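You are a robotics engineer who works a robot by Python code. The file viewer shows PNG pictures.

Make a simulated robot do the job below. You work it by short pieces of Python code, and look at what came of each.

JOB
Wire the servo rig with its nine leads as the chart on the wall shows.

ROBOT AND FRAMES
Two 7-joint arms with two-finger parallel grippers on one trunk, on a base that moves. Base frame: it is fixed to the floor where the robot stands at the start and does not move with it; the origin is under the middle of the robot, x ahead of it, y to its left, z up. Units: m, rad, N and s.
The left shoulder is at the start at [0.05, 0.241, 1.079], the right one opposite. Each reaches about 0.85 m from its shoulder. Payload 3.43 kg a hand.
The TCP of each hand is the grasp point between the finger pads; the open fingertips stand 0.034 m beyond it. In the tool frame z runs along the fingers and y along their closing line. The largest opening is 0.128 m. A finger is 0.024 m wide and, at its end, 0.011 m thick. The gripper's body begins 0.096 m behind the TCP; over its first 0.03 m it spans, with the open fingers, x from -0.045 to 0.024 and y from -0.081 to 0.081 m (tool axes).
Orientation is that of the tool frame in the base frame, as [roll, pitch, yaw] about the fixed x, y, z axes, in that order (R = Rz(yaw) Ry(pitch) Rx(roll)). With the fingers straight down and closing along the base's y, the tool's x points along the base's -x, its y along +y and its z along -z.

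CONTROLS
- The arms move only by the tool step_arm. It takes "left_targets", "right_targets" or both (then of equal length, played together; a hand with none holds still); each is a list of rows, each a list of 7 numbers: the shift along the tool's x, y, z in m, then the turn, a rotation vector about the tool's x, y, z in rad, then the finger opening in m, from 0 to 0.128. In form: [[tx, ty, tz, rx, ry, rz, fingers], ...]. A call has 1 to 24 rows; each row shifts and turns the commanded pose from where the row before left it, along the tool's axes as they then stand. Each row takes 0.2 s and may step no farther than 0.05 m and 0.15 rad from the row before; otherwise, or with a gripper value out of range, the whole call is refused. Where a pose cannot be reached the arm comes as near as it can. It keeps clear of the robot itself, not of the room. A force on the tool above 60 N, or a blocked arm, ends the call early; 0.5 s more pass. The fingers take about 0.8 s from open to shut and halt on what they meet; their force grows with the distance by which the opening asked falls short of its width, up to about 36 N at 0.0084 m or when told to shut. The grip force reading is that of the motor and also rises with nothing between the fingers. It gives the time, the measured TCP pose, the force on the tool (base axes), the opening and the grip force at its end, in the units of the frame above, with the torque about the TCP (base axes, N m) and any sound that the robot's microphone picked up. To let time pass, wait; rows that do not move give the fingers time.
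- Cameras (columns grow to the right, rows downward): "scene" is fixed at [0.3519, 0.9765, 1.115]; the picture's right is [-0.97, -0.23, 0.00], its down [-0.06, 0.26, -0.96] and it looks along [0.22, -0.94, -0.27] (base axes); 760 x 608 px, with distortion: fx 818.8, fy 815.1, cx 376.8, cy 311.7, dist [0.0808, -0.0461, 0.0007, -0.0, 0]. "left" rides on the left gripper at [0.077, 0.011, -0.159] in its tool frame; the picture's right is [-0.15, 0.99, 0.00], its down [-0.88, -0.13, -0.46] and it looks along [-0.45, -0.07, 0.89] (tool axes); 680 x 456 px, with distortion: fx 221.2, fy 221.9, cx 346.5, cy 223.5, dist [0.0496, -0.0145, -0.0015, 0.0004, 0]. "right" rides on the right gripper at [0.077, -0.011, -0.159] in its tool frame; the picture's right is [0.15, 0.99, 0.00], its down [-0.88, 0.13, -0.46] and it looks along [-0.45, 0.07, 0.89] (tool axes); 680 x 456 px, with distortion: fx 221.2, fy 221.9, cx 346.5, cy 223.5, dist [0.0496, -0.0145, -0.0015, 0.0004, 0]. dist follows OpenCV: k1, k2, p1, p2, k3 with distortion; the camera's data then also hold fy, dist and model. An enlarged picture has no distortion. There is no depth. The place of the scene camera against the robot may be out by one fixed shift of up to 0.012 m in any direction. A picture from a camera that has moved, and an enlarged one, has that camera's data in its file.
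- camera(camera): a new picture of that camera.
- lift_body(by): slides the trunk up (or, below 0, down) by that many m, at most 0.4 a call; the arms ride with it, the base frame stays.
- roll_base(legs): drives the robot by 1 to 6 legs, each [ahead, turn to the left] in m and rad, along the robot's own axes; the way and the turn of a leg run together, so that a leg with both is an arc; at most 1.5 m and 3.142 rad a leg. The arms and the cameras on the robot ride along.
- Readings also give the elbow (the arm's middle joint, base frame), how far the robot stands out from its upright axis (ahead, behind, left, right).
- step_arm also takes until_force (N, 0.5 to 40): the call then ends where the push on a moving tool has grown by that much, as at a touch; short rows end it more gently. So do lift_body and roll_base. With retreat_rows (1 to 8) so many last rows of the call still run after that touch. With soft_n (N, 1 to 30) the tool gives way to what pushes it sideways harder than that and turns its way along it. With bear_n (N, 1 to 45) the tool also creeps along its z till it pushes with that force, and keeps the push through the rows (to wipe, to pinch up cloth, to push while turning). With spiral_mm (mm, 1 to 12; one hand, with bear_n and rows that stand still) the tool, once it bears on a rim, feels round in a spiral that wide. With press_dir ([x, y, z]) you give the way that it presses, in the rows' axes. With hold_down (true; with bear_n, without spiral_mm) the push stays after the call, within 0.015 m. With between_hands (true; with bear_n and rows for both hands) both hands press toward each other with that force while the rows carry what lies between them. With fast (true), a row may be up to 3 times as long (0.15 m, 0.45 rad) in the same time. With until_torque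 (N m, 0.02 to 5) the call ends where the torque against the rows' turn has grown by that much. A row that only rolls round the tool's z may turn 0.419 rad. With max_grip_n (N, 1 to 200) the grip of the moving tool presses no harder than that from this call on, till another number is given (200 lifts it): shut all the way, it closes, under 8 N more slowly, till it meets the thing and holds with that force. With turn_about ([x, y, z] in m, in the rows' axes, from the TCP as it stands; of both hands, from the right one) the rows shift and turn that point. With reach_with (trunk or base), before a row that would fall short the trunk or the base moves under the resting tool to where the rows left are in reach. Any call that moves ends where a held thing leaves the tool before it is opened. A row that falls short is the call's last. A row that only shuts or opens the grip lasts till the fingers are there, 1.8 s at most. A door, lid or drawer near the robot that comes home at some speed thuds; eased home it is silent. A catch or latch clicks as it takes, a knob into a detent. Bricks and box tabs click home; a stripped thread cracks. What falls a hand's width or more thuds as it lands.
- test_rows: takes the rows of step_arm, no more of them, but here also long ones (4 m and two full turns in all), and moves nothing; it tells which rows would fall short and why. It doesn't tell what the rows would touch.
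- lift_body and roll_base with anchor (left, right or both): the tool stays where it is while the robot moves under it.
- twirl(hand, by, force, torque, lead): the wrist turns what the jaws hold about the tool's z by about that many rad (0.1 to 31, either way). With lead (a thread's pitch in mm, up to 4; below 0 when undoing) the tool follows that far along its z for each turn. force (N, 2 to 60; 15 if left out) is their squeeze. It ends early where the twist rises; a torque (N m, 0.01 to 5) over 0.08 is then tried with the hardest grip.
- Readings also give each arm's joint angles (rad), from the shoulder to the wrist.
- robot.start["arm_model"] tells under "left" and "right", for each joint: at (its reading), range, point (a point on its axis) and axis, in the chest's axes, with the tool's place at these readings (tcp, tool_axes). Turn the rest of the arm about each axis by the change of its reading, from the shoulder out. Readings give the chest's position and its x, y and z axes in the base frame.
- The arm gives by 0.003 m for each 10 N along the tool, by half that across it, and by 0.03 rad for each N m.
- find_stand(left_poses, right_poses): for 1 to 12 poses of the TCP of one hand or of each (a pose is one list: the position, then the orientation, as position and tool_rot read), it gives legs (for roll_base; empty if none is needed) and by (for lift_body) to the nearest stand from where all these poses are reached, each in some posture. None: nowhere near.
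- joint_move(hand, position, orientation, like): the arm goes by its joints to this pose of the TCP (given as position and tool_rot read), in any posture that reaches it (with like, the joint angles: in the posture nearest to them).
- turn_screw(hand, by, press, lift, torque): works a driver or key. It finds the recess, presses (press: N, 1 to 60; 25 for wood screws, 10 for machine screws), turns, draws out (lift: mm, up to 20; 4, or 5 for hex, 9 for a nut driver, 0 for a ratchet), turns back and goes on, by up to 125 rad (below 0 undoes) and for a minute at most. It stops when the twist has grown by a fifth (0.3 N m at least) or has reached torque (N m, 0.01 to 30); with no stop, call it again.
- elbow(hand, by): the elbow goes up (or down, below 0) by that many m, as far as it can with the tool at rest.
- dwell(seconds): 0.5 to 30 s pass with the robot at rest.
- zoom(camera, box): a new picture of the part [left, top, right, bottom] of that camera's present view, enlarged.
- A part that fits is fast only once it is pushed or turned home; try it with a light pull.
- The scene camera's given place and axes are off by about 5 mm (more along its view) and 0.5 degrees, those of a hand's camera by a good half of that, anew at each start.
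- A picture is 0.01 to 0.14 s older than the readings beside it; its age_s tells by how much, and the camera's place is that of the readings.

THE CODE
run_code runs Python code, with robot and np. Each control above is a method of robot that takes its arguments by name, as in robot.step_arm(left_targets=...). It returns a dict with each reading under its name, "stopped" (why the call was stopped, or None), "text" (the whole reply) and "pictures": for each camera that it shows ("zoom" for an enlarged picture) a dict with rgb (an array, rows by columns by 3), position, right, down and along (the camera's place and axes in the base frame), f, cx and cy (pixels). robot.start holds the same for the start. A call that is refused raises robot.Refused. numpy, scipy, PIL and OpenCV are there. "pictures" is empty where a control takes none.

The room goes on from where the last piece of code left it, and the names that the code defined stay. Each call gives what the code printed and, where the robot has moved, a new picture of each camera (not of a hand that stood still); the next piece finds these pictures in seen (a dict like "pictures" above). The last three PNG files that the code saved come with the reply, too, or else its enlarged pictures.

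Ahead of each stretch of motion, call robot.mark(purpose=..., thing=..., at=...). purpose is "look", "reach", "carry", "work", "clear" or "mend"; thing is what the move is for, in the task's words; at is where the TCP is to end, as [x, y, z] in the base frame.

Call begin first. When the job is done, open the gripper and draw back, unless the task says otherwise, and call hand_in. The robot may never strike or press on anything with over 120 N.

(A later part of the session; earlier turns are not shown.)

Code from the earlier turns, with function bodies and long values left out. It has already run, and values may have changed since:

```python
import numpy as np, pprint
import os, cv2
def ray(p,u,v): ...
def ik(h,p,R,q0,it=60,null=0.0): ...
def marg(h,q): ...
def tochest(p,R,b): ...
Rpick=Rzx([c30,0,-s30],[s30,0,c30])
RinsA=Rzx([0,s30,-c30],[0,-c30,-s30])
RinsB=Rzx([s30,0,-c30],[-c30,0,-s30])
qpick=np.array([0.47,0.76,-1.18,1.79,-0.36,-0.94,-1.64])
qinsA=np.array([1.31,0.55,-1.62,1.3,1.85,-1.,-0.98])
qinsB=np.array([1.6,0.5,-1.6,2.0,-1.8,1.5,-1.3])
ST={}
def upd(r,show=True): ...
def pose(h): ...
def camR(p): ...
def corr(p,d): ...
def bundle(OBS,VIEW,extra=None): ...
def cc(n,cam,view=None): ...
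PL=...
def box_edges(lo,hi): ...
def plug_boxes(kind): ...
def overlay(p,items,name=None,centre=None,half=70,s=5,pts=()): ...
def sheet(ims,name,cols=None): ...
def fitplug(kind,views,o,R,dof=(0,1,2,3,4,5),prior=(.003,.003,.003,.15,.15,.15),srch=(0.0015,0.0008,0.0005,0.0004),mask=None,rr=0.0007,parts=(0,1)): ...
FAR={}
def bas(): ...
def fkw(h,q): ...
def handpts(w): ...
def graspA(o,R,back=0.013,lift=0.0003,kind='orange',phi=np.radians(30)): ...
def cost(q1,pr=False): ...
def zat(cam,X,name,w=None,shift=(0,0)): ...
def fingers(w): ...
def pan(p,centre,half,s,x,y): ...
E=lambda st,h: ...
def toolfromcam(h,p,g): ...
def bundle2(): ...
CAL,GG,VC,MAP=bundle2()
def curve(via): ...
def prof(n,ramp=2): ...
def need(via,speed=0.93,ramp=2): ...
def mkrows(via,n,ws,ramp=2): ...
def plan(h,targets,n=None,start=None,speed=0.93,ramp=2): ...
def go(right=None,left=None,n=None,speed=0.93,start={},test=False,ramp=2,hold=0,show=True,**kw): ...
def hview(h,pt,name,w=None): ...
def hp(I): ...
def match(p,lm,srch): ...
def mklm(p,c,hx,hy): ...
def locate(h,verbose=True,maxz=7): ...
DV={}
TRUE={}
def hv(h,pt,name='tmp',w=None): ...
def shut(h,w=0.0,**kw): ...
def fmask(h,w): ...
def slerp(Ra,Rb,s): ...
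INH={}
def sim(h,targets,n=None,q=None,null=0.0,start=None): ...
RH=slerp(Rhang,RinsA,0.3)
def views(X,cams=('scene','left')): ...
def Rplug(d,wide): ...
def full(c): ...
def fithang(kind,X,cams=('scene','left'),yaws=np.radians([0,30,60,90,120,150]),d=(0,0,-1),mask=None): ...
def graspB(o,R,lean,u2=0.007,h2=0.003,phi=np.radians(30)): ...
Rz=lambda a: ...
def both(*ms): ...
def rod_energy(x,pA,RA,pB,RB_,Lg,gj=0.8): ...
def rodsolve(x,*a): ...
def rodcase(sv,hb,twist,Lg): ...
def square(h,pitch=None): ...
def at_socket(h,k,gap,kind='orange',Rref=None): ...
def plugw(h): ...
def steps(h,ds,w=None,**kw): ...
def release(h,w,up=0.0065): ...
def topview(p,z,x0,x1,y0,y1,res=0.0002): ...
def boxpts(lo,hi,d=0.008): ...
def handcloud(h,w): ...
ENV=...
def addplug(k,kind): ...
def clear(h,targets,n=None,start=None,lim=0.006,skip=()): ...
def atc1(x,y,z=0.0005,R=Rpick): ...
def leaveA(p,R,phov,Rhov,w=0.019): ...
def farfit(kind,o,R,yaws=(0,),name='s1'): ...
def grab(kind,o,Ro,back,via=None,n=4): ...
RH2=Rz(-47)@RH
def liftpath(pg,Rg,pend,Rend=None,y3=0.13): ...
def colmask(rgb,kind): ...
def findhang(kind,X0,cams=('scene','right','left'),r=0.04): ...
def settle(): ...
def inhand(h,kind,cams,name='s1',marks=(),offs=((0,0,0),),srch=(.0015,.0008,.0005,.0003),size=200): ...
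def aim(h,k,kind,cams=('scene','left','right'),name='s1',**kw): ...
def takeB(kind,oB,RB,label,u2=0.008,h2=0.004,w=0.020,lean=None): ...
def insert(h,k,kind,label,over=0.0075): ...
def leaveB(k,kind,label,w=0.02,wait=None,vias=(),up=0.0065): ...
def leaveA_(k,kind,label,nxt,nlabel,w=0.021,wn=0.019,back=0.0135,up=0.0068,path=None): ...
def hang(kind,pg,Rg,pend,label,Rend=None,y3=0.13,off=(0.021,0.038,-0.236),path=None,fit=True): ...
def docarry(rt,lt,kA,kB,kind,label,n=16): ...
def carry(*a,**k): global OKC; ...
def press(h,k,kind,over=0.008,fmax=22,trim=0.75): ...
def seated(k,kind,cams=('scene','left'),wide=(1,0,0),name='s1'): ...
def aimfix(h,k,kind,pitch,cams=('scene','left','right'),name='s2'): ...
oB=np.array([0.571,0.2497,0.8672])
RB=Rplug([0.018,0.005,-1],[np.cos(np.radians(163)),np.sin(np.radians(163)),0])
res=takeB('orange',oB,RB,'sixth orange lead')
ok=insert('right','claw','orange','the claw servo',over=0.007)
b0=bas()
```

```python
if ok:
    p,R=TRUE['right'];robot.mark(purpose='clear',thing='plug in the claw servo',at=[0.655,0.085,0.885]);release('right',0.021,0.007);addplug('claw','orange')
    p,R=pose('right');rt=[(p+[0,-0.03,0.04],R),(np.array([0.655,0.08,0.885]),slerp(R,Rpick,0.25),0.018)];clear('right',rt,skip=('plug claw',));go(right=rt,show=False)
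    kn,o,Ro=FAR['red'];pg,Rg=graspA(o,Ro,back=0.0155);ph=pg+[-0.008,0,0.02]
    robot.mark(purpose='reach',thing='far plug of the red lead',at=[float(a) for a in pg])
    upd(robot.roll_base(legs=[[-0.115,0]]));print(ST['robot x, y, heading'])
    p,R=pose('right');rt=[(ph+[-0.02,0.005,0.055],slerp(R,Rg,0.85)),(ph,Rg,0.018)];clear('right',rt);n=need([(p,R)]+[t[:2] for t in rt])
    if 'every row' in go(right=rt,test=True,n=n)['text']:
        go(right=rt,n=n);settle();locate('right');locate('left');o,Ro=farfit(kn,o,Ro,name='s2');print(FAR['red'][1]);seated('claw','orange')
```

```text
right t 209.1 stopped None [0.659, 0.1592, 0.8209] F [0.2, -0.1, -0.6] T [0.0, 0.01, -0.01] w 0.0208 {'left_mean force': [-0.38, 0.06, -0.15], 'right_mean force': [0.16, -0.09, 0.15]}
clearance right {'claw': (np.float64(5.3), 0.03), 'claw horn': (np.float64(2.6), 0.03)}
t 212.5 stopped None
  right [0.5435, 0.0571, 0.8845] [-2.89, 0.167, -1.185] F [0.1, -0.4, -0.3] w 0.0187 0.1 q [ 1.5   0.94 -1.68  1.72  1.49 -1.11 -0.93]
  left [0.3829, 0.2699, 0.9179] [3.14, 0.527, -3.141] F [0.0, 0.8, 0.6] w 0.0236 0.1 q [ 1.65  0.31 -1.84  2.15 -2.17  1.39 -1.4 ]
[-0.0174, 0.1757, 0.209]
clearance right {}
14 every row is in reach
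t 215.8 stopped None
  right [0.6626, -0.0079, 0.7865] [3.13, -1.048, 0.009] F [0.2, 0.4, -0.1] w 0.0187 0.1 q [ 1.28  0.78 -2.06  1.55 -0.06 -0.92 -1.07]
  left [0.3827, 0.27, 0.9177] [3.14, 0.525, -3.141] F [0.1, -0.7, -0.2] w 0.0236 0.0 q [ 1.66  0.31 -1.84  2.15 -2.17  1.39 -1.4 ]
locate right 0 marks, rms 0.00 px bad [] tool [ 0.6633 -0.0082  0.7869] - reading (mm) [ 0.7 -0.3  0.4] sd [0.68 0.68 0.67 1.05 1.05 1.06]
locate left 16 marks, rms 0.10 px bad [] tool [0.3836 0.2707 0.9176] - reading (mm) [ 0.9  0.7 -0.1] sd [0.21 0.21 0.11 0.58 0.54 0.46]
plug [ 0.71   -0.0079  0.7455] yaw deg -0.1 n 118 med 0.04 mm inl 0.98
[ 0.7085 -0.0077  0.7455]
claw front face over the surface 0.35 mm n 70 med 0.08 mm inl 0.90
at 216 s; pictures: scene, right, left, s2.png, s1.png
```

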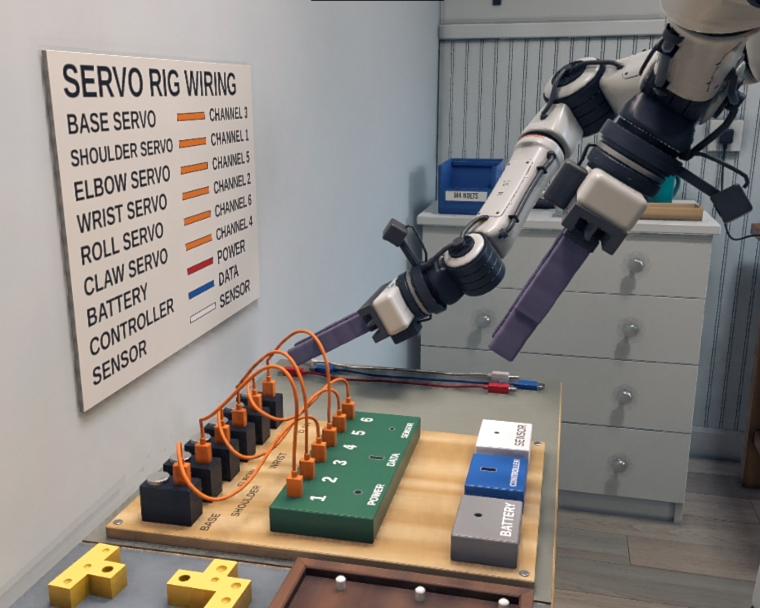

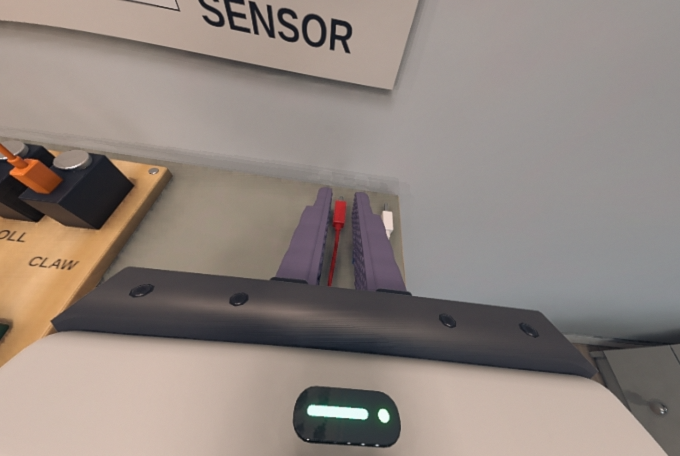

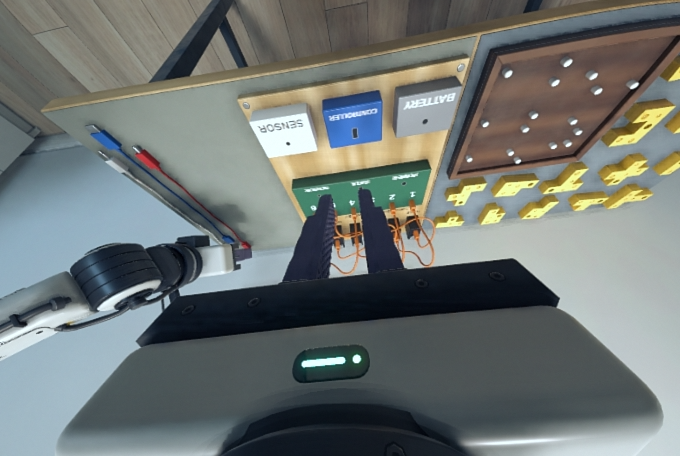

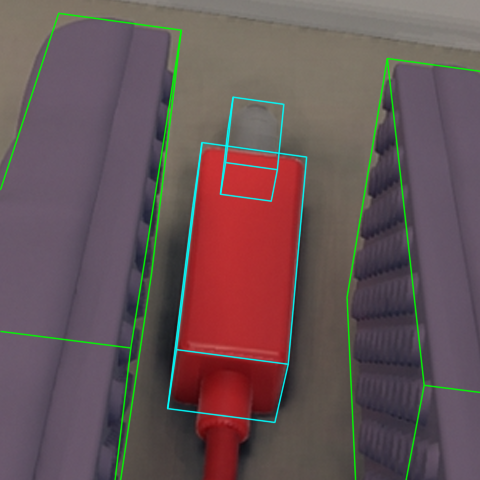

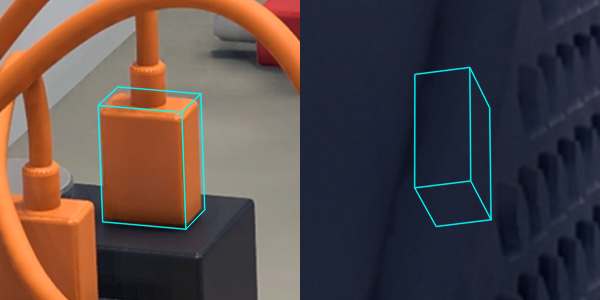

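```python
def pin(o_seen,key):
    """shift the hand camera across its line of sight till the plug is where it was measured before"""
    cam=full('right');d=o_seen-cam['position'];d/=np.linalg.norm(d);e=FAR[key][1]-o_seen;e-=d*(e@d)
    DV['right']=DV['right']+np.r_[camR(cam).T@e,0,0,0];TRUE['right']=(TRUE['right'][0]+e,TRUE['right'][1]);print('pinned by mm',(e*1000).round(1),TRUE['right'][0])
def at_socket(h,k,gap,kind='orange',Rref=None):
    t,R=INH[h];Rref=Rref if Rref is not None else (RinsA if h=='right' else RinsB);w=(Rref@R)[:,1]
    if not PL[kind]['rnd']: w=np.array([np.sign(w[0]),0,0]) if abs(w[0])>abs(w[1]) else np.array([0,np.sign(w[1]),0])
    Rt=Rplug([0,0,-1],w)@R.T;return MAP[k]+[0,0,gap+PL[kind]['tl']]-Rt@t,Rt
def liftpath2(pg,Rg,pend,Rend=None,y3=0.1):
    return [(pg+[-0.04,0,0.08],slerp(Rg,RinsA,0.17)),(np.array([0.52,pg[1]-0.02,0.96]),slerp(Rg,RinsA,0.62)),(np.array([0.46,y3,pend[2]-0.02]),Rz(-8)@RH),(np.array(pend),RH2 if Rend is None else Rend)]
def grab2(key,back):
    kind,o,Ro=FAR[key];pg,Rg=graspA(o,Ro,back=back,lift=0.0007)
    go(right=[(pg+[-0.002,0,0.007],Rg),(pg,Rg)],n=4,start=TRUE,show=False);shut('right')
    locate('right');o2,R2=farfit(kind,o,Ro,name='s2');pin(o2,key);p,R=TRUE['right'];print('grasp error mm',((p-pg)*1000).round(1))
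    t=R.T@(o-p);t[1]=0;INH['right']=(t+[0.0004,0,-0.0004],R.T@Ro);square('right');print(INH['right'][0]);return p,R
pin(o,'red');pg,Rg=grab2('red',0.0155)
if 0.009<ST['right_grip_width']<0.0115:
    oB,RB=hang('red',pg,Rg,[0.425,0.215,1.095],'red lead',y3=0.085,path=liftpath2,off=(0.025,0.04,-0.243))
```

```text
pinned by mm [-0.9  0.2 -0.7] [ 0.6624 -0.008   0.7862]
t 217.5 stopped None
  right [0.6679, -0.0072, 0.7697] [-3.13, -1.047, -0.022] F [-0.7, 0.6, 0.6] w 0.0096 36.0 q [ 1.24  0.74 -2.05  1.47 -0.08 -0.9  -1.03]
  left [0.3827, 0.27, 0.9177] [3.14, 0.525, -3.141] F [0.1, 0.5, 0.5] w 0.0236 0.1 q [ 1.66  0.31 -1.84  2.15 -2.17  1.39 -1.4 ]
locate right 0 marks, rms 0.00 px bad [] tool [ 0.6682 -0.0074  0.7699] - reading (mm) [ 0.3 -0.2  0.2] sd [0.68 0.68 0.67 1.05 1.05 1.06]
plug [ 0.7095 -0.0073  0.7455] yaw deg -0.6 n 25 med 0.07 mm inl 0.92
pinned by mm [-0.6 -0.5 -0.5] [ 0.6676 -0.0078  0.7695]
grasp error mm [-2.  -0.3  1.3]
[0.0001 0.     0.047 ]
clearance right {}
23 every row is in reach
t 222.7 stopped None
  right [0.4264, 0.2157, 1.0956] [3.14, 0.157, -2.388] F [0.7, 0.4, 0.1] w 0.0096 35.5 q [ 2.05  0.45 -1.66  1.74  1.91 -1.5   0.74]
  left [0.3827, 0.2699, 0.9177] [3.14, 0.525, -3.141] F [-0.1, -0.5, -0.8] w 0.0236 0.1 q [ 1.66  0.31 -1.84  2.15 -2.17  1.39 -1.4 ]
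locate left 14 marks, rms 0.10 px bad [] tool [0.3836 0.2707 0.9176] - reading (mm) [ 0.9  0.7 -0.1] sd [0.23 0.22 0.12 0.65 0.63 0.5 ]
locate right 12 marks, rms 0.09 px bad [] tool [0.4255 0.2143 1.0968] - reading (mm) [-1.  -1.2  1.2] sd [0.39 0.43 0.27 0.86 0.74 0.58]
hanging body near [0.4535 0.2555 0.86  ] score 2.15
plug [0.4527 0.2546 0.8468] dir [-0.012 -0.04  -0.999] wide [ 0.999 -0.047 -0.01 ] yaw deg -2.7 n 297 med 0.08 mm inl 0.85
at 227 s; pictures: scene, right, s2.png, s1.png
```

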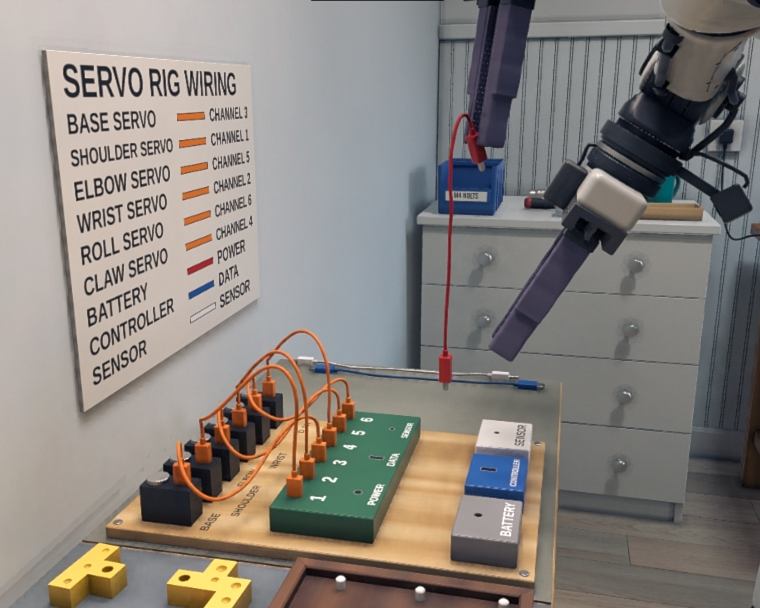

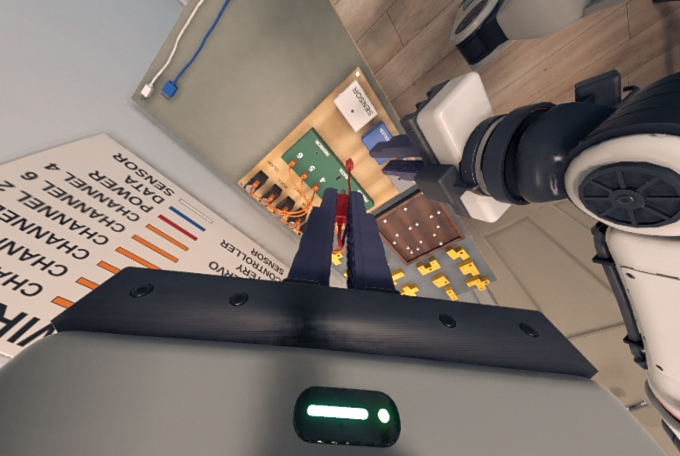

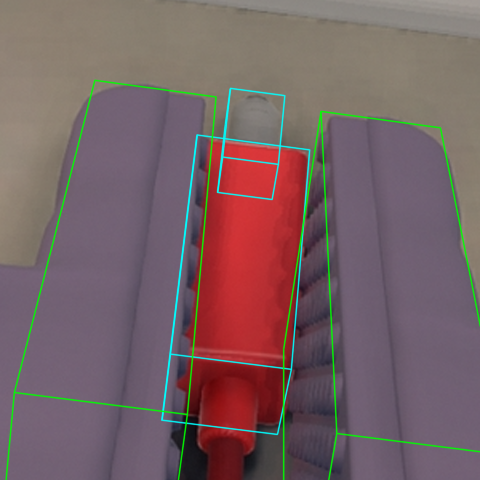

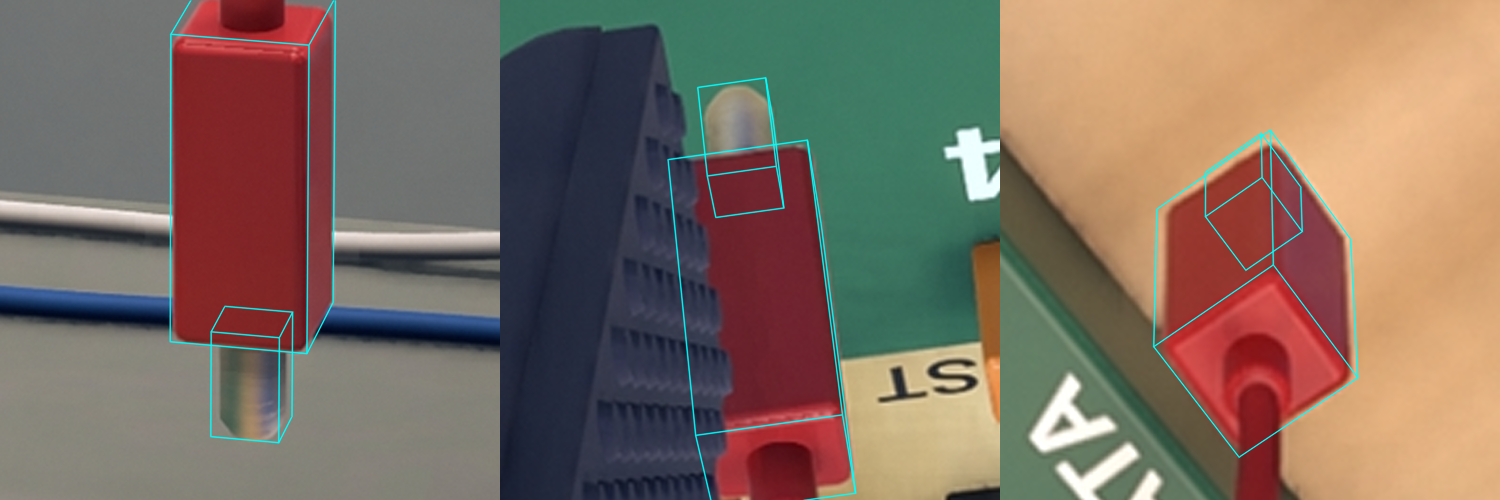

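```python
ENV['arches']=([0.559,0.18,0.80],[0.66,0.44,0.895])
res=takeB('red',oB,RB,'red lead',h2=0.007,w=0.023);os.replace('s1.png','s3.png')
if res and 0.009<ST['left_grip_width']<0.011:
    square('left',30);RAr=Rz(-30)@RinsA;Rr=TRUE['right'][1]
    rt,lt=carry('hP','B','red',RA=RAr,viaA=lambda p,R:[(np.array([0.478,0.275,0.99]),slerp(Rr,R,0.5)),(p+[-0.002,-0.01,0.045],R)],viaB=lambda p,R:[(p+[0.012,-0.03,0.035],R)])
    if OKC: docarry(rt,lt,'hP','B','red','red lead from the battery to POWER')
```

```text
clearance left {}
7 every row is in reach
t 229.2 stopped None
  right [0.4265, 0.2155, 1.0956] [-3.141, 0.158, -2.387] F [0.6, 0.3, 1.0] w 0.0096 36.0 q [ 2.05  0.45 -1.66  1.74  1.91 -1.5   0.74]
  left [0.4392, 0.2573, 0.8887] [-3.095, 0.512, 3.119] F [-0.4, 0.0, 0.2] w 0.01 36.2 q [ 1.59  0.28 -1.86  1.92 -2.18  1.21 -1.58]
locate left 20 marks, rms 0.13 px bad [] tool [0.4389 0.2572 0.8899] - reading (mm) [-0.3 -0.1  1.2] sd [0.15 0.14 0.07 0.46 0.44 0.41]
locate right 11 marks, rms 0.10 px bad [] tool [0.4255 0.2143 1.0967] - reading (mm) [-1.  -1.2  1.1] sd [0.4  0.44 0.31 0.87 0.77 0.66]
left plug [0.4527 0.2547 0.8468] dir [-0.023 -0.041 -0.999] wide [-0.999  0.046  0.021] n 66 med 0.06 mm inl 1.00 | in hand [ 0.009  -0.0001  0.0444] pitch 30.6
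clearance right {}
clearance left {}
16 every row is in reach
t 233.0 stopped None
  right [0.501, 0.3378, 0.8321] [3.141, 0.525, -2.094] F [0.8, -0.5, -0.9] w 0.0096 36.7 q [ 1.5   0.24 -1.92  1.48  1.22 -0.74  0.6 ]
  left [0.3926, 0.3739, 0.8329] [3.14, 0.524, 3.138] F [0.6, 0.3, -0.4] w 0.0099 35.6 q [ 1.52  0.63 -2.02  2.14 -2.45  1.15 -1.54]
locate left 14 marks, rms 0.11 px bad [] tool [0.3922 0.3743 0.8329] - reading (mm) [-0.4  0.4 -0. ] sd [0.14 0.14 0.12 0.45 0.5  0.46]
locate right 17 marks, rms 0.21 px bad [] tool [0.4995 0.3382 0.8328] - reading (mm) [-1.5  0.4  0.7] sd [0.08 0.08 0.04 0.46 0.31 0.25]
left plug [0.4065 0.3741 0.7899] dir [-0.003  0.    -1.   ] wide [-1.     0.005  0.003] n 75 med 0.06 mm inl 0.99 | in hand [ 0.0091 -0.0001  0.0444] pitch 30.2
   tip - socket (mm) [-0.24  0.56  4.16]
right plug [0.5113 0.3586 0.7921] dir [ 0.004  0.006 -1.   ] wide [ 0.866 -0.5    0.001] n 129 med 0.07 mm inl 0.94 | in hand [-0.     0.     0.047] pitch 29.6
   tip - socket (mm) [-0.34  0.13  6.35]
at 233 s; pictures: scene, right, left, s3.png, s1.png, s2.png
```

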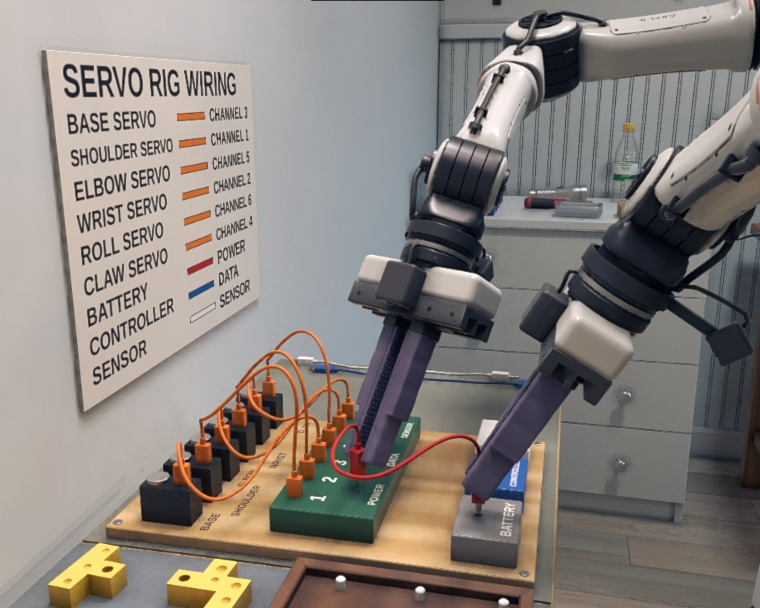

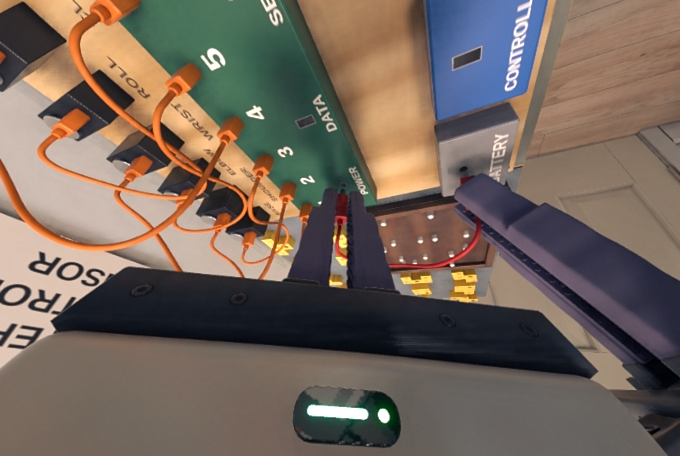

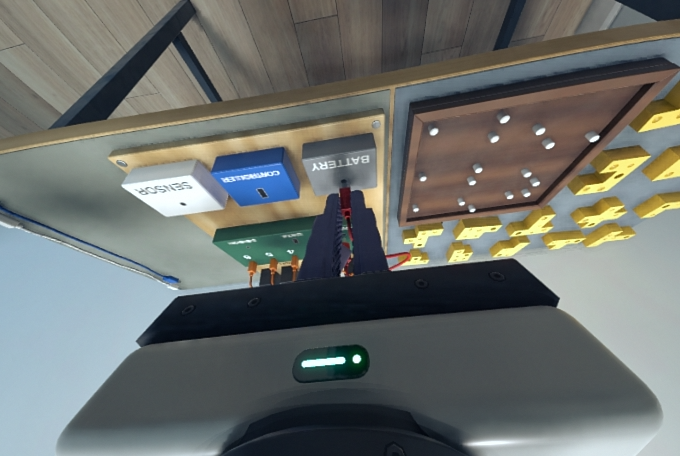

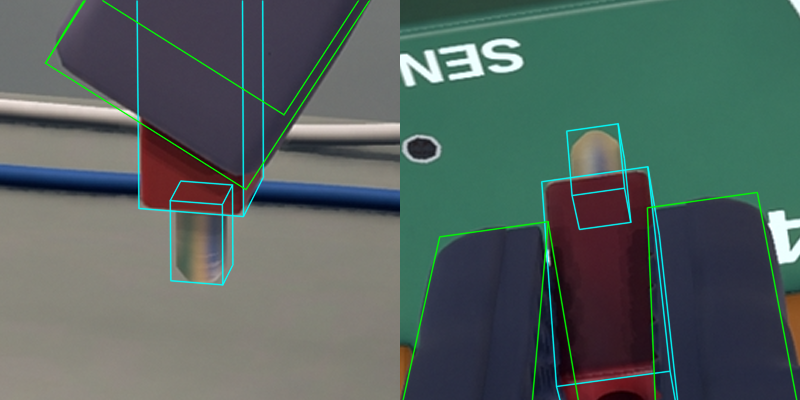

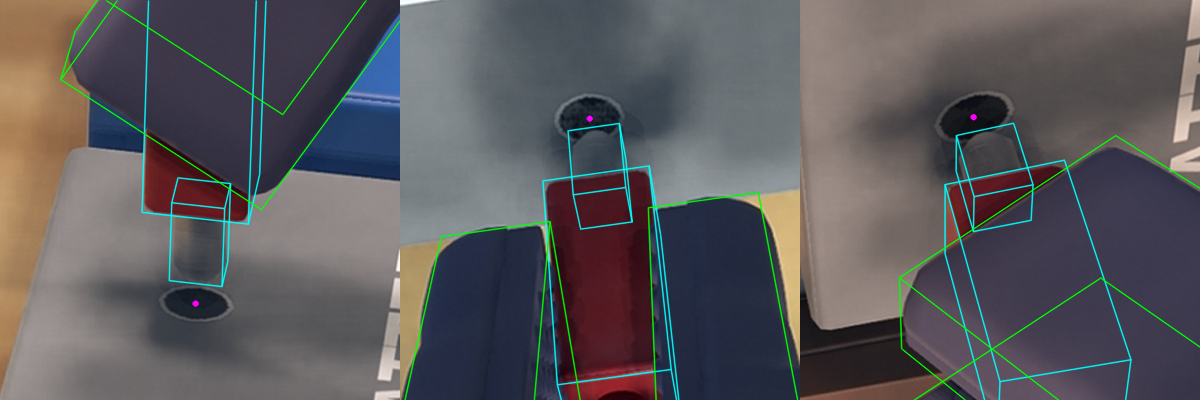

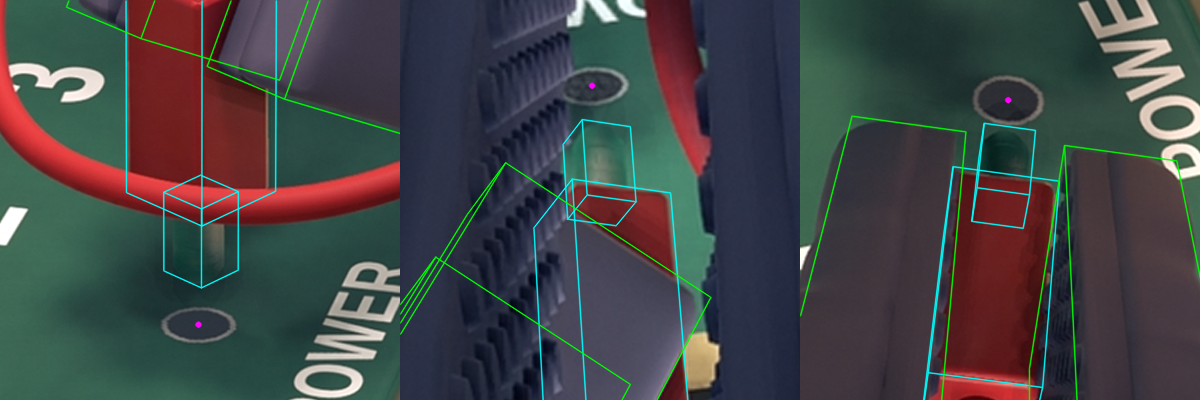

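```python
def leaveB2(k,kind,label,w,d=(-0.03,0.0,0.055),up=0.007):
    p=TRUE['left'][0];wait=p+np.array(d)
    robot.mark(purpose='clear',thing='plug in '+label,at=[float(a) for a in wait]);release('left',w,up);addplug(k,kind)
    p,R=pose('left');lt=[(p+[-0.018,0,0.024],R,w),(wait,RinsB,0.024)]
    if 'every row' in go(left=lt,n=5,test=True)['text']: go(left=lt,n=5,show=False)
    settle();locate('left');locate('right')
if insert('left','B','red','the battery'):
    leaveB2('B','red','the battery',0.021);seated('B','red',('scene','left','right'));aimfix('right','hP','red',29.7)
```

```text
left t 235.0 stopped None F [-4.4, 4.2, 14.6] heard snap
locate left 14 marks, rms 0.12 px bad [] tool [0.3922 0.3734 0.8197] - reading (mm) [-0.5  0.   1. ] sd [0.13 0.13 0.12 0.43 0.48 0.45]
front face - socket (mm) [ 0.08 -0.03  0.1 ] OK
left t 236.3 stopped None [0.3929, 0.3721, 0.8197] F [0.5, 0.4, -0.1] T [0.01, -0.01, 0.01] w 0.0209 {'left_mean force': [0.02, 0.49, 0.24], 'right_mean force': [0.33, -0.03, -0.13]}
5 every row is in reach
locate left 13 marks, rms 0.11 px bad [] tool [0.3616 0.3732 0.875 ] - reading (mm) [-0.9 -0.7  0.4] sd [0.2  0.21 0.15 0.6  0.58 0.47]
locate right 16 marks, rms 0.21 px bad [] tool [0.4997 0.3381 0.833 ] - reading (mm) [ 0.9 -0.3  1.4] sd [0.08 0.08 0.04 0.46 0.32 0.27]
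B front face over the surface -0.62 mm n 338 med 0.11 mm inl 0.77
right n 138 med 0.09 mm inl 0.91 in hand [-0.      0.0001  0.0472] tip - socket (mm) [-0.24  0.13  6.44] dir [ 0.004  0.005 -1.   ]
at 238 s; pictures: scene, left, s1.png, s2.png
```

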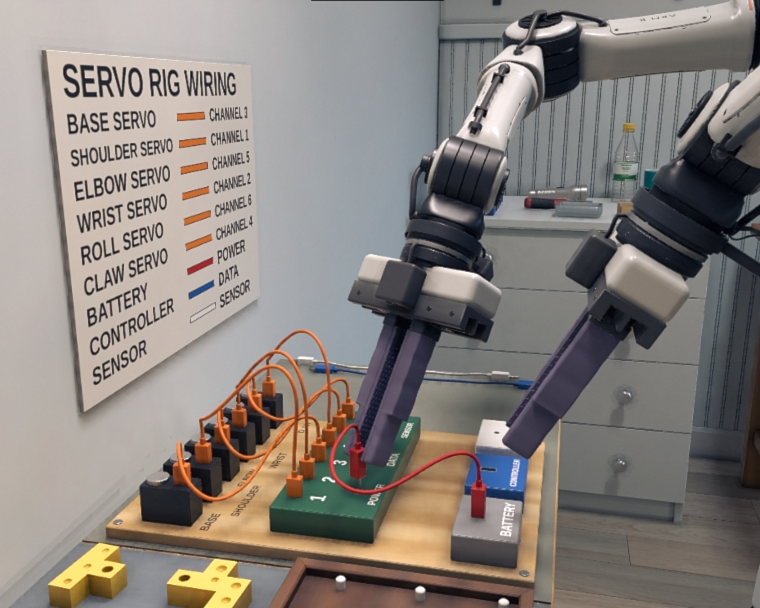

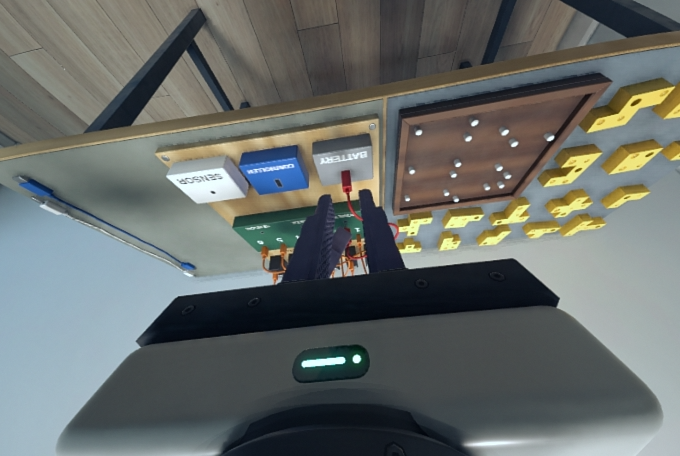

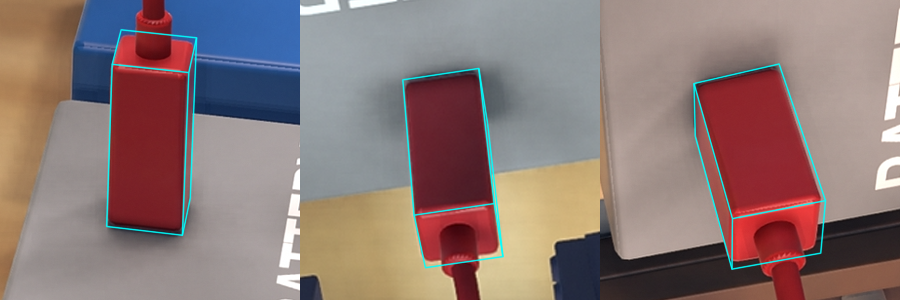

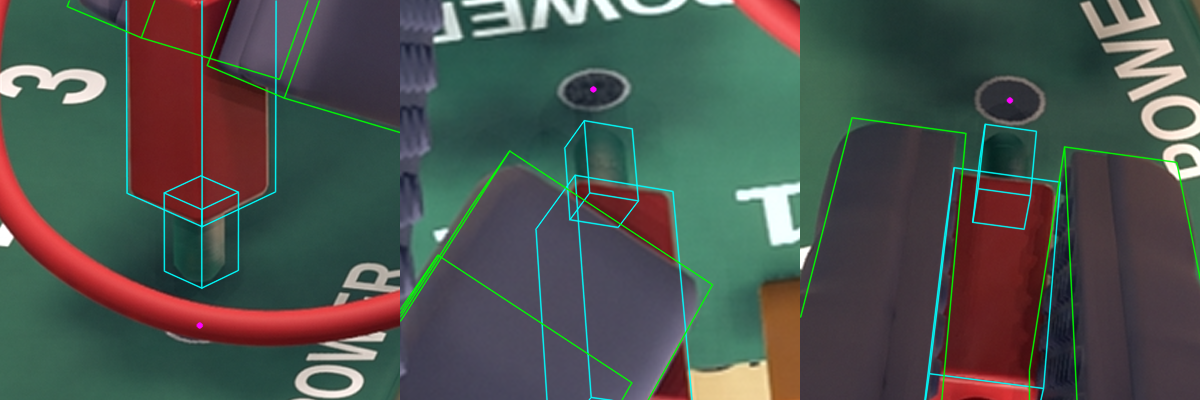

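```python
def leaveA2(p,R,ph,Rh,w):
    return [(p+[-0.012,-0.03,0.048],R),(np.array([0.497,min(p[1]-0.075,0.16),0.905]),slerp(R,Rh,0.22)),(np.array([ph[0]-0.05,ph[1]+0.02,0.855]),slerp(R,Rh,0.8),w),(ph,Rh,w)]
if insert('right','hP','red','POWER',over=0.0075):
    res=leaveA_('hP','red','POWER','blue','blue lead',w=0.019,wn=0.021,back=0.0155,up=0.007,path=leaveA2)
    if res: o,Ro=res;pin(o,'blue');seated('hP','red',wide=(0.866,-0.5,0))
```

```text
right t 239.9 stopped None F [-1.6, -5.5, 14.7] heard snap
locate right 13 marks, rms 0.20 px bad [] tool [0.4995 0.3377 0.8174] - reading (mm) [ 0.  -0.9  0.7] sd [0.08 0.08 0.04 0.46 0.31 0.26]
front face - socket (mm) [-0.27  0.02  0.04] OK
right t 241.2 stopped None [0.501, 0.3379, 0.8176] F [-0.3, 0.0, 0.3] T [0.03, -0.01, 0.02] w 0.0188 {'left_mean force': [-0.08, 0.2, 0.12], 'right_mean force': [0.0, -0.25, -0.01]}
clearance right {}
21 every row is in reach
locate right 1 marks, rms 0.05 px bad [] tool [ 0.6224 -0.0308  0.7829] - reading (mm) [-0.6 -0.5 -0.3] sd [0.57 0.29 0.45 1.04 0.99 1.  ]
locate left 13 marks, rms 0.10 px bad [] tool [0.3617 0.3734 0.8744] - reading (mm) [0.  0.2 0.6] sd [0.2  0.21 0.15 0.59 0.58 0.48]
plug [ 0.6708 -0.0314  0.744 ] yaw deg -0.1 n 144 med 0.07 mm inl 0.87
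pinned by mm [-0.1 -0.3 -0. ] [ 0.6224 -0.0311  0.7828]
hP front face over the surface -0.60 mm n 224 med 0.18 mm inl 0.63
at 246 s; pictures: scene, right, s2.png, s1.png
```

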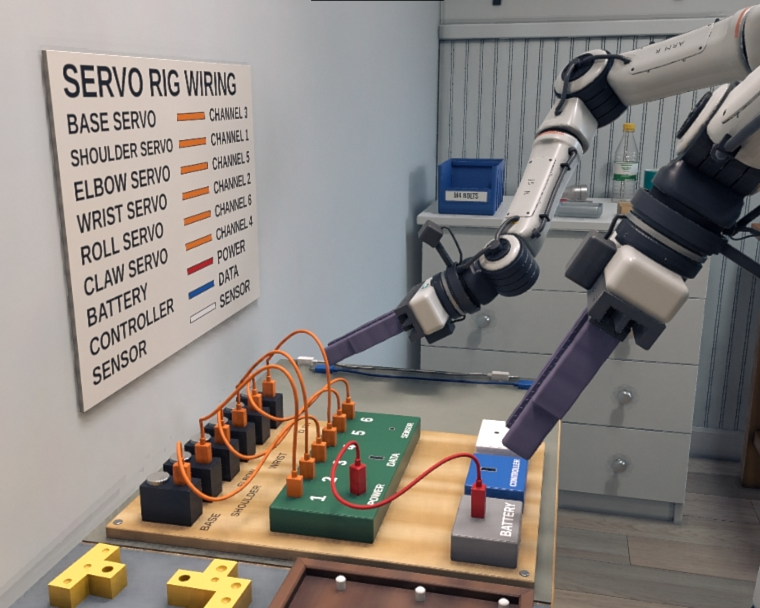

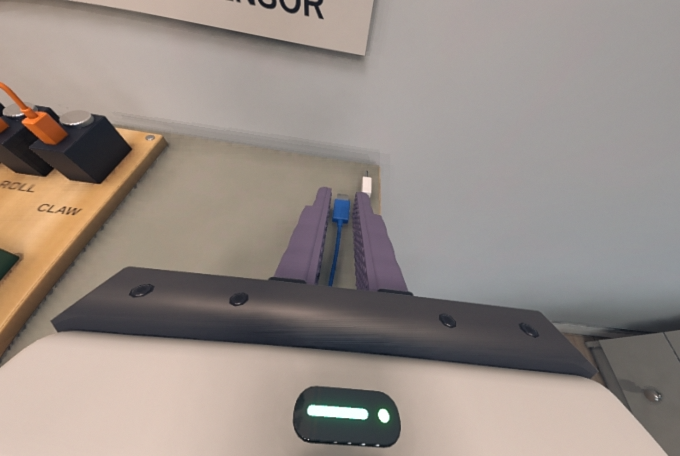

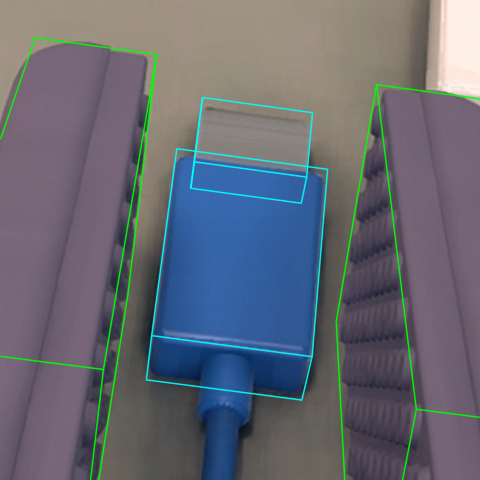

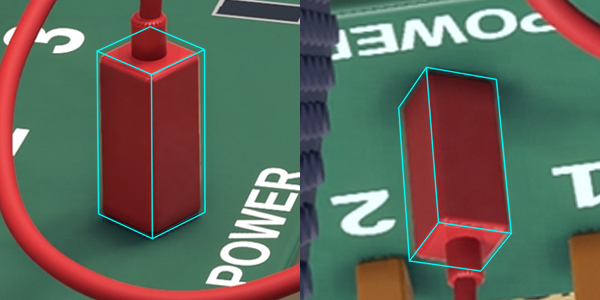

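```python
ims=[]
for c,X in(('left',np.array([0.369,-0.032,0.744])),('left',MAP['C']),('scene',MAP['hD']),('scene',MAP['C'])):
    v=views(X,(c,))[0];hf=int(0.016*v['f']/((X-v['position'])@v['along']));ims.append(overlay(v,[],centre=X,half=hf,s=170/hf))
sheet(ims,'s1')
```

```text
at 246 s; pictures: s1.png
```

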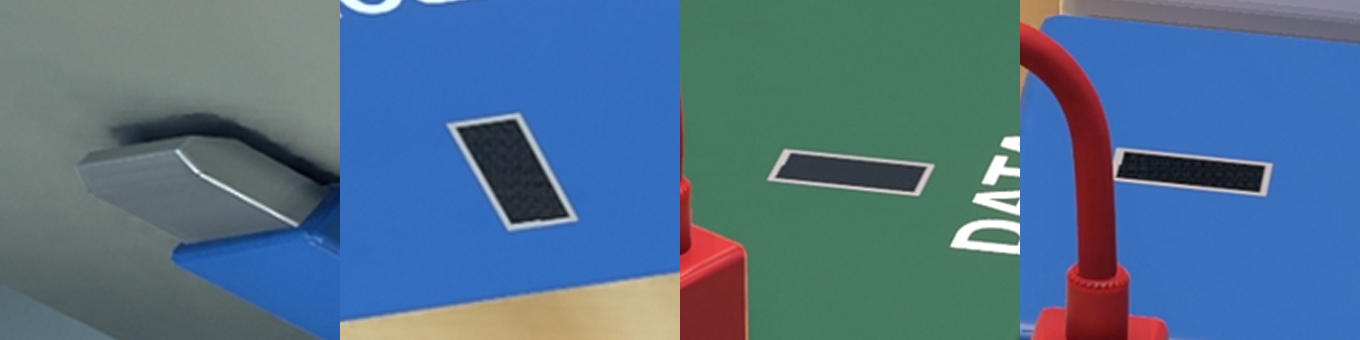

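```python
from PIL import Image
Image.fromarray(robot.camera(camera='scene')['pictures']['scene']['rgb']).save('s1.png')
Image.fromarray(robot.camera(camera='right')['pictures']['right']['rgb']).save('s2.png')
```

```text
at 246 s; pictures: s1.png, s2.png
```

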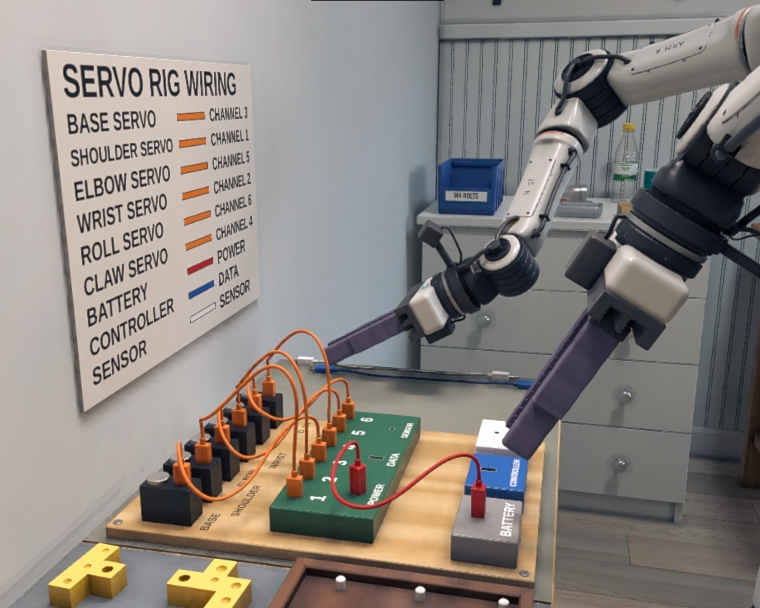

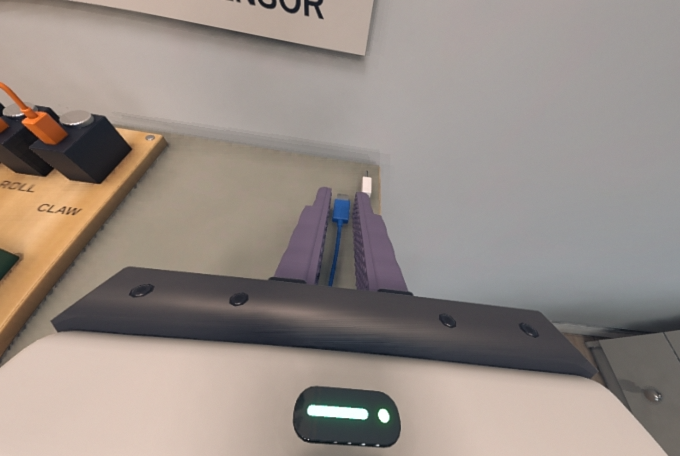

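```python
a=robot.zoom(camera='right',box=[270,160,420,300])['pictures']['zoom']['rgb']
b=robot.zoom(camera='scene',box=[280,320,560,420])['pictures']['zoom']['rgb']
Image.fromarray(a).save('s1.png');Image.fromarray(b).save('s2.png')
print(FAR['blue'],FAR['white'])
print(PL)
```

```text
('blue', array([ 0.6707, -0.0317,  0.744 ]), array([[ 1.    , -0.0039,  0.    ],
       [ 0.0039,  1.    ,  0.    ],
       [ 0.    ,  0.    ,  1.    ]])) ('white', array([ 0.7045, -0.0557,  0.7451]), array([[ 0.9999,  0.0155,  0.    ],
       [-0.0155,  0.9999,  0.    ],
       [ 0.    ,  0.    ,  1.    ]]))
{'orange': {'L': 0.018, 'W': 0.0128, 'H': 0.008, 'tl': 0.007, 'tw': 0.0088, 'th': 0.0035, 'rnd': False}, 'blue': {'L': 0.024, 'W': 0.016, 'H': 0.008, 'tl': 0.009, 'tw': 0.012, 'th': 0.0045, 'rnd': False}, 'red': {'L': 0.026, 'W': 0.011, 'H': 0.011, 'tl': 0.009, 'tw': 0.0055, 'th': 0.0055, 'rnd': True}, 'white': {'L': 0.022, 'W': 0.01, 'H': 0.01, 'tl': 0.0135, 'tw': 0.0035, 'th': 0.0035, 'rnd': True}}
at 246 s; pictures: s1.png, s2.png
```

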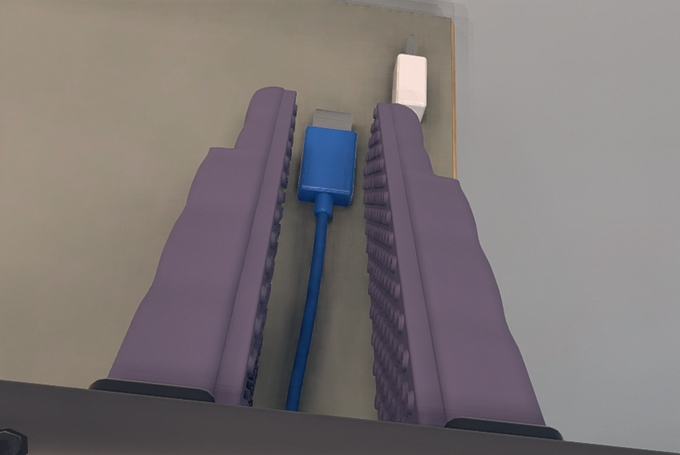

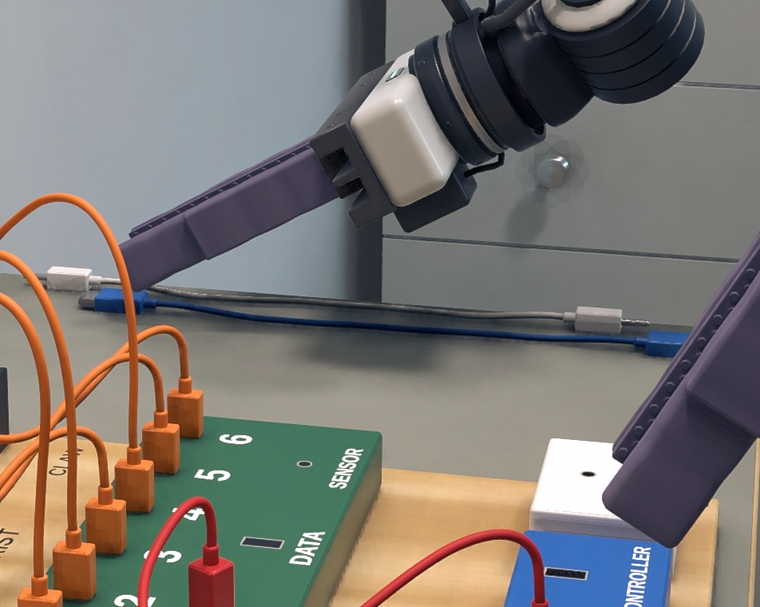

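```python
z=corr(robot.zoom(camera='scene',box=[280,320,560,420])['pictures']['zoom'],CAL['scene'])
def ony(p,u,v,y):
    o,d=ray(p,u,v);return o+d*(y-o[1])/d[1]
print('blue near rear',ony(z,648,344,-0.032),'far rear',ony(z,138,302,-0.032),'far front',ony(z,96,300,-0.032))
print('white near rear',ony(z,577,320,-0.056),'near front',ony(z,621,322,-0.056),'far rear',ony(z,90,280,-0.056))
print(ENV)
Image.fromarray(z['rgb'][250:400]).save('s1.png')
```

```text
blue near rear [ 0.3981 -0.032   0.7434] far rear [ 0.6501 -0.032   0.7442] far front [ 0.6721 -0.032   0.7435]
white near rear [ 0.434  -0.056   0.7441] near front [ 0.4127 -0.056   0.7448] far rear [ 0.6827 -0.056   0.7453]
{'table': ([0.346, -0.071, 0.7], [0.737, 1.0, 0.7401]), 'wall': ([0.749, -1, 0], [0.9, 1.5, 2]), 'board': ([0.3575, 0.1585, 0.74], [0.7175, 0.4185, 0.7523]), 'hub': ([0.487, 0.181, 0.75], [0.576, 0.396, 0.7768]), 'boxes': ([0.366, 0.168, 0.75], [0.426, 0.409, 0.7768]), 'base': ([0.646, np.float64(0.3825066563630564), 0.75], [0.688, np.float64(0.40450665636305644), 0.7868]), 'base horn': ([0.669, np.float64(0.3845066563630564), 0.78], [0.686, np.float64(0.40250665636305644), 0.7908]), 'shoulder': ([0.646, np.float64(0.34052461669851164), 0.75], [0.688, np.float64(0.36252461669851166), 0.7868]), 'shoulder horn': ([0.669, np.float64(0.34252461669851164), 0.78], [0.686, np.float64(0.36052461669851166), 0.7908]), 'elbow': ([0.646, np.float64(0.2985172836655889), 0.75], [0.688, np.float64(0.3205172836655889), 0.7868]), 'elbow horn': ([0.669, np.float64(0.3005172836655889), 0.78], [0.686, np.float64(0.3185172836655889), 0.7908]), 'wrist': ([0.646, np.float64(0.25651007600292974), 0.75], [0.688, np.float64(0.27851007600292976), 0.7868]), 'wrist horn': ([0.669, np.float64(0.25851007600292975), 0.78], [0.686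, np.float64(0.27651007600292976), 0.7908]), 'roll': ([0.646, np.float64(0.2144993550882041), 0.75], [0.688, np.float64(0.23649935508820413), 0.7868]), 'roll horn': ([0.669, np.float64(0.21649935508820412), 0.78], [0.686, np.float64(0.23449935508820413), 0.7908]), 'claw': ([0.646, np.float64(0.17252748010744895), 0.75], [0.688, np.float64(0.19452748010744897), 0.7868]), 'claw horn': ([0.669, np.float64(0.17452748010744895), 0.78], [0.686, np.float64(0.19252748010744897), 0.7908]), 'plug ch3': (array([0.5563, 0.302 , 0.7768]), array([0.5691, 0.31  , 0.8008])), 'plug base': (array([0.6508, 0.3895, 0.7868]), array([0.6636, 0.3975, 0.8108])), 'plug ch1': (array([0.5563, 0.372 , 0.7768]), array([0.5691, 0.38  , 0.8008])), 'plug shoulder': (array([0.6508, 0.3475, 0.7868]), array([0.6636, 0.3555, 0.8108])), 'plug ch5': (array([0.5563, 0.232 , 0.7768]), array([0.5691, 0.24  , 0.8008])), 'plug elbow': (array([0.6508, 0.3055, 0.7868]), array([0.6636, 0.3135, 0.8108])), 'plug ch2': (array([0.5563, 0.337 , 0.7768]), array([0.5691, 0.345 , 0.8008])), 'plug wrist': (array([0.6508, 0.2635, 0.7868]), array([0.6636, 0.2715, 0.8108])), 'plug ch6': (array([0.5563, 0.197 , 0.7768]), array([0.5691, 0.205 , 0.8008])), 'plug roll': (array([0.6508, 0.2215, 0.7868]), array([0.6636, 0.2295, 0.8108])), 'plug ch4': (array([0.5563, 0.267 , 0.7768]), array([0.5691, 0.275 , 0.8008])), 'plug claw': (array([0.6508, 0.1795, 0.7868]), array([0.6636, 0.1875, 0.8108])), 'arches': ([0.559, 0.18, 0.8], [0.66, 0.44, 0.895]), 'plug B': (array([0.4012, 0.368 , 0.7768]), array([0.4122, 0.379 , 0.8088])), 'plug hP': (array([0.5062, 0.353 , 0.7768]), array([0.5172, 0.364 , 0.8088]))}
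at 246 s; pictures: s1.png
```

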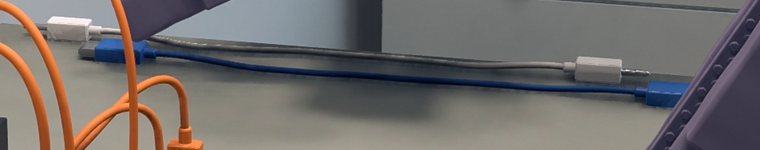

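```python
pg,Rg=grab2('blue',0.0155)
print(ST['right_grip_width'],ST['right_force'])
```

```text
t 247.7 stopped None
  right [0.6309, -0.0323, 0.7682] [-3.136, -1.042, -0.003] F [-0.3, 0.5, -0.9] w 0.0147 36.1 q [ 1.27  0.84 -2.16  1.61 -0.17 -0.94 -0.95]
  left [0.3617, 0.3733, 0.8741] [3.14, 0.524, 3.135] F [0.5, -0.7, 0.3] w 0.0248 0.2 q [ 1.6   0.68 -2.    2.31 -2.39  1.24 -1.51]
locate right 1 marks, rms 0.02 px bad [] tool [ 0.6313 -0.0319  0.7685] - reading (mm) [0.4 0.4 0.3] sd [0.59 0.28 0.43 1.05 1.   1.  ]
plug [ 0.6703 -0.0318  0.744 ] yaw deg 1.0 n 56 med 0.04 mm inl 0.98
pinned by mm [0.3 0.1 0.2] [ 0.6315 -0.0318  0.7687]
grasp error mm [-0.2  0.   0.5]
[-0.0012  0.      0.0459]
0.0147 [-0.3, 0.5, -0.9]
at 248 s; pictures: scene, right, s2.png
```

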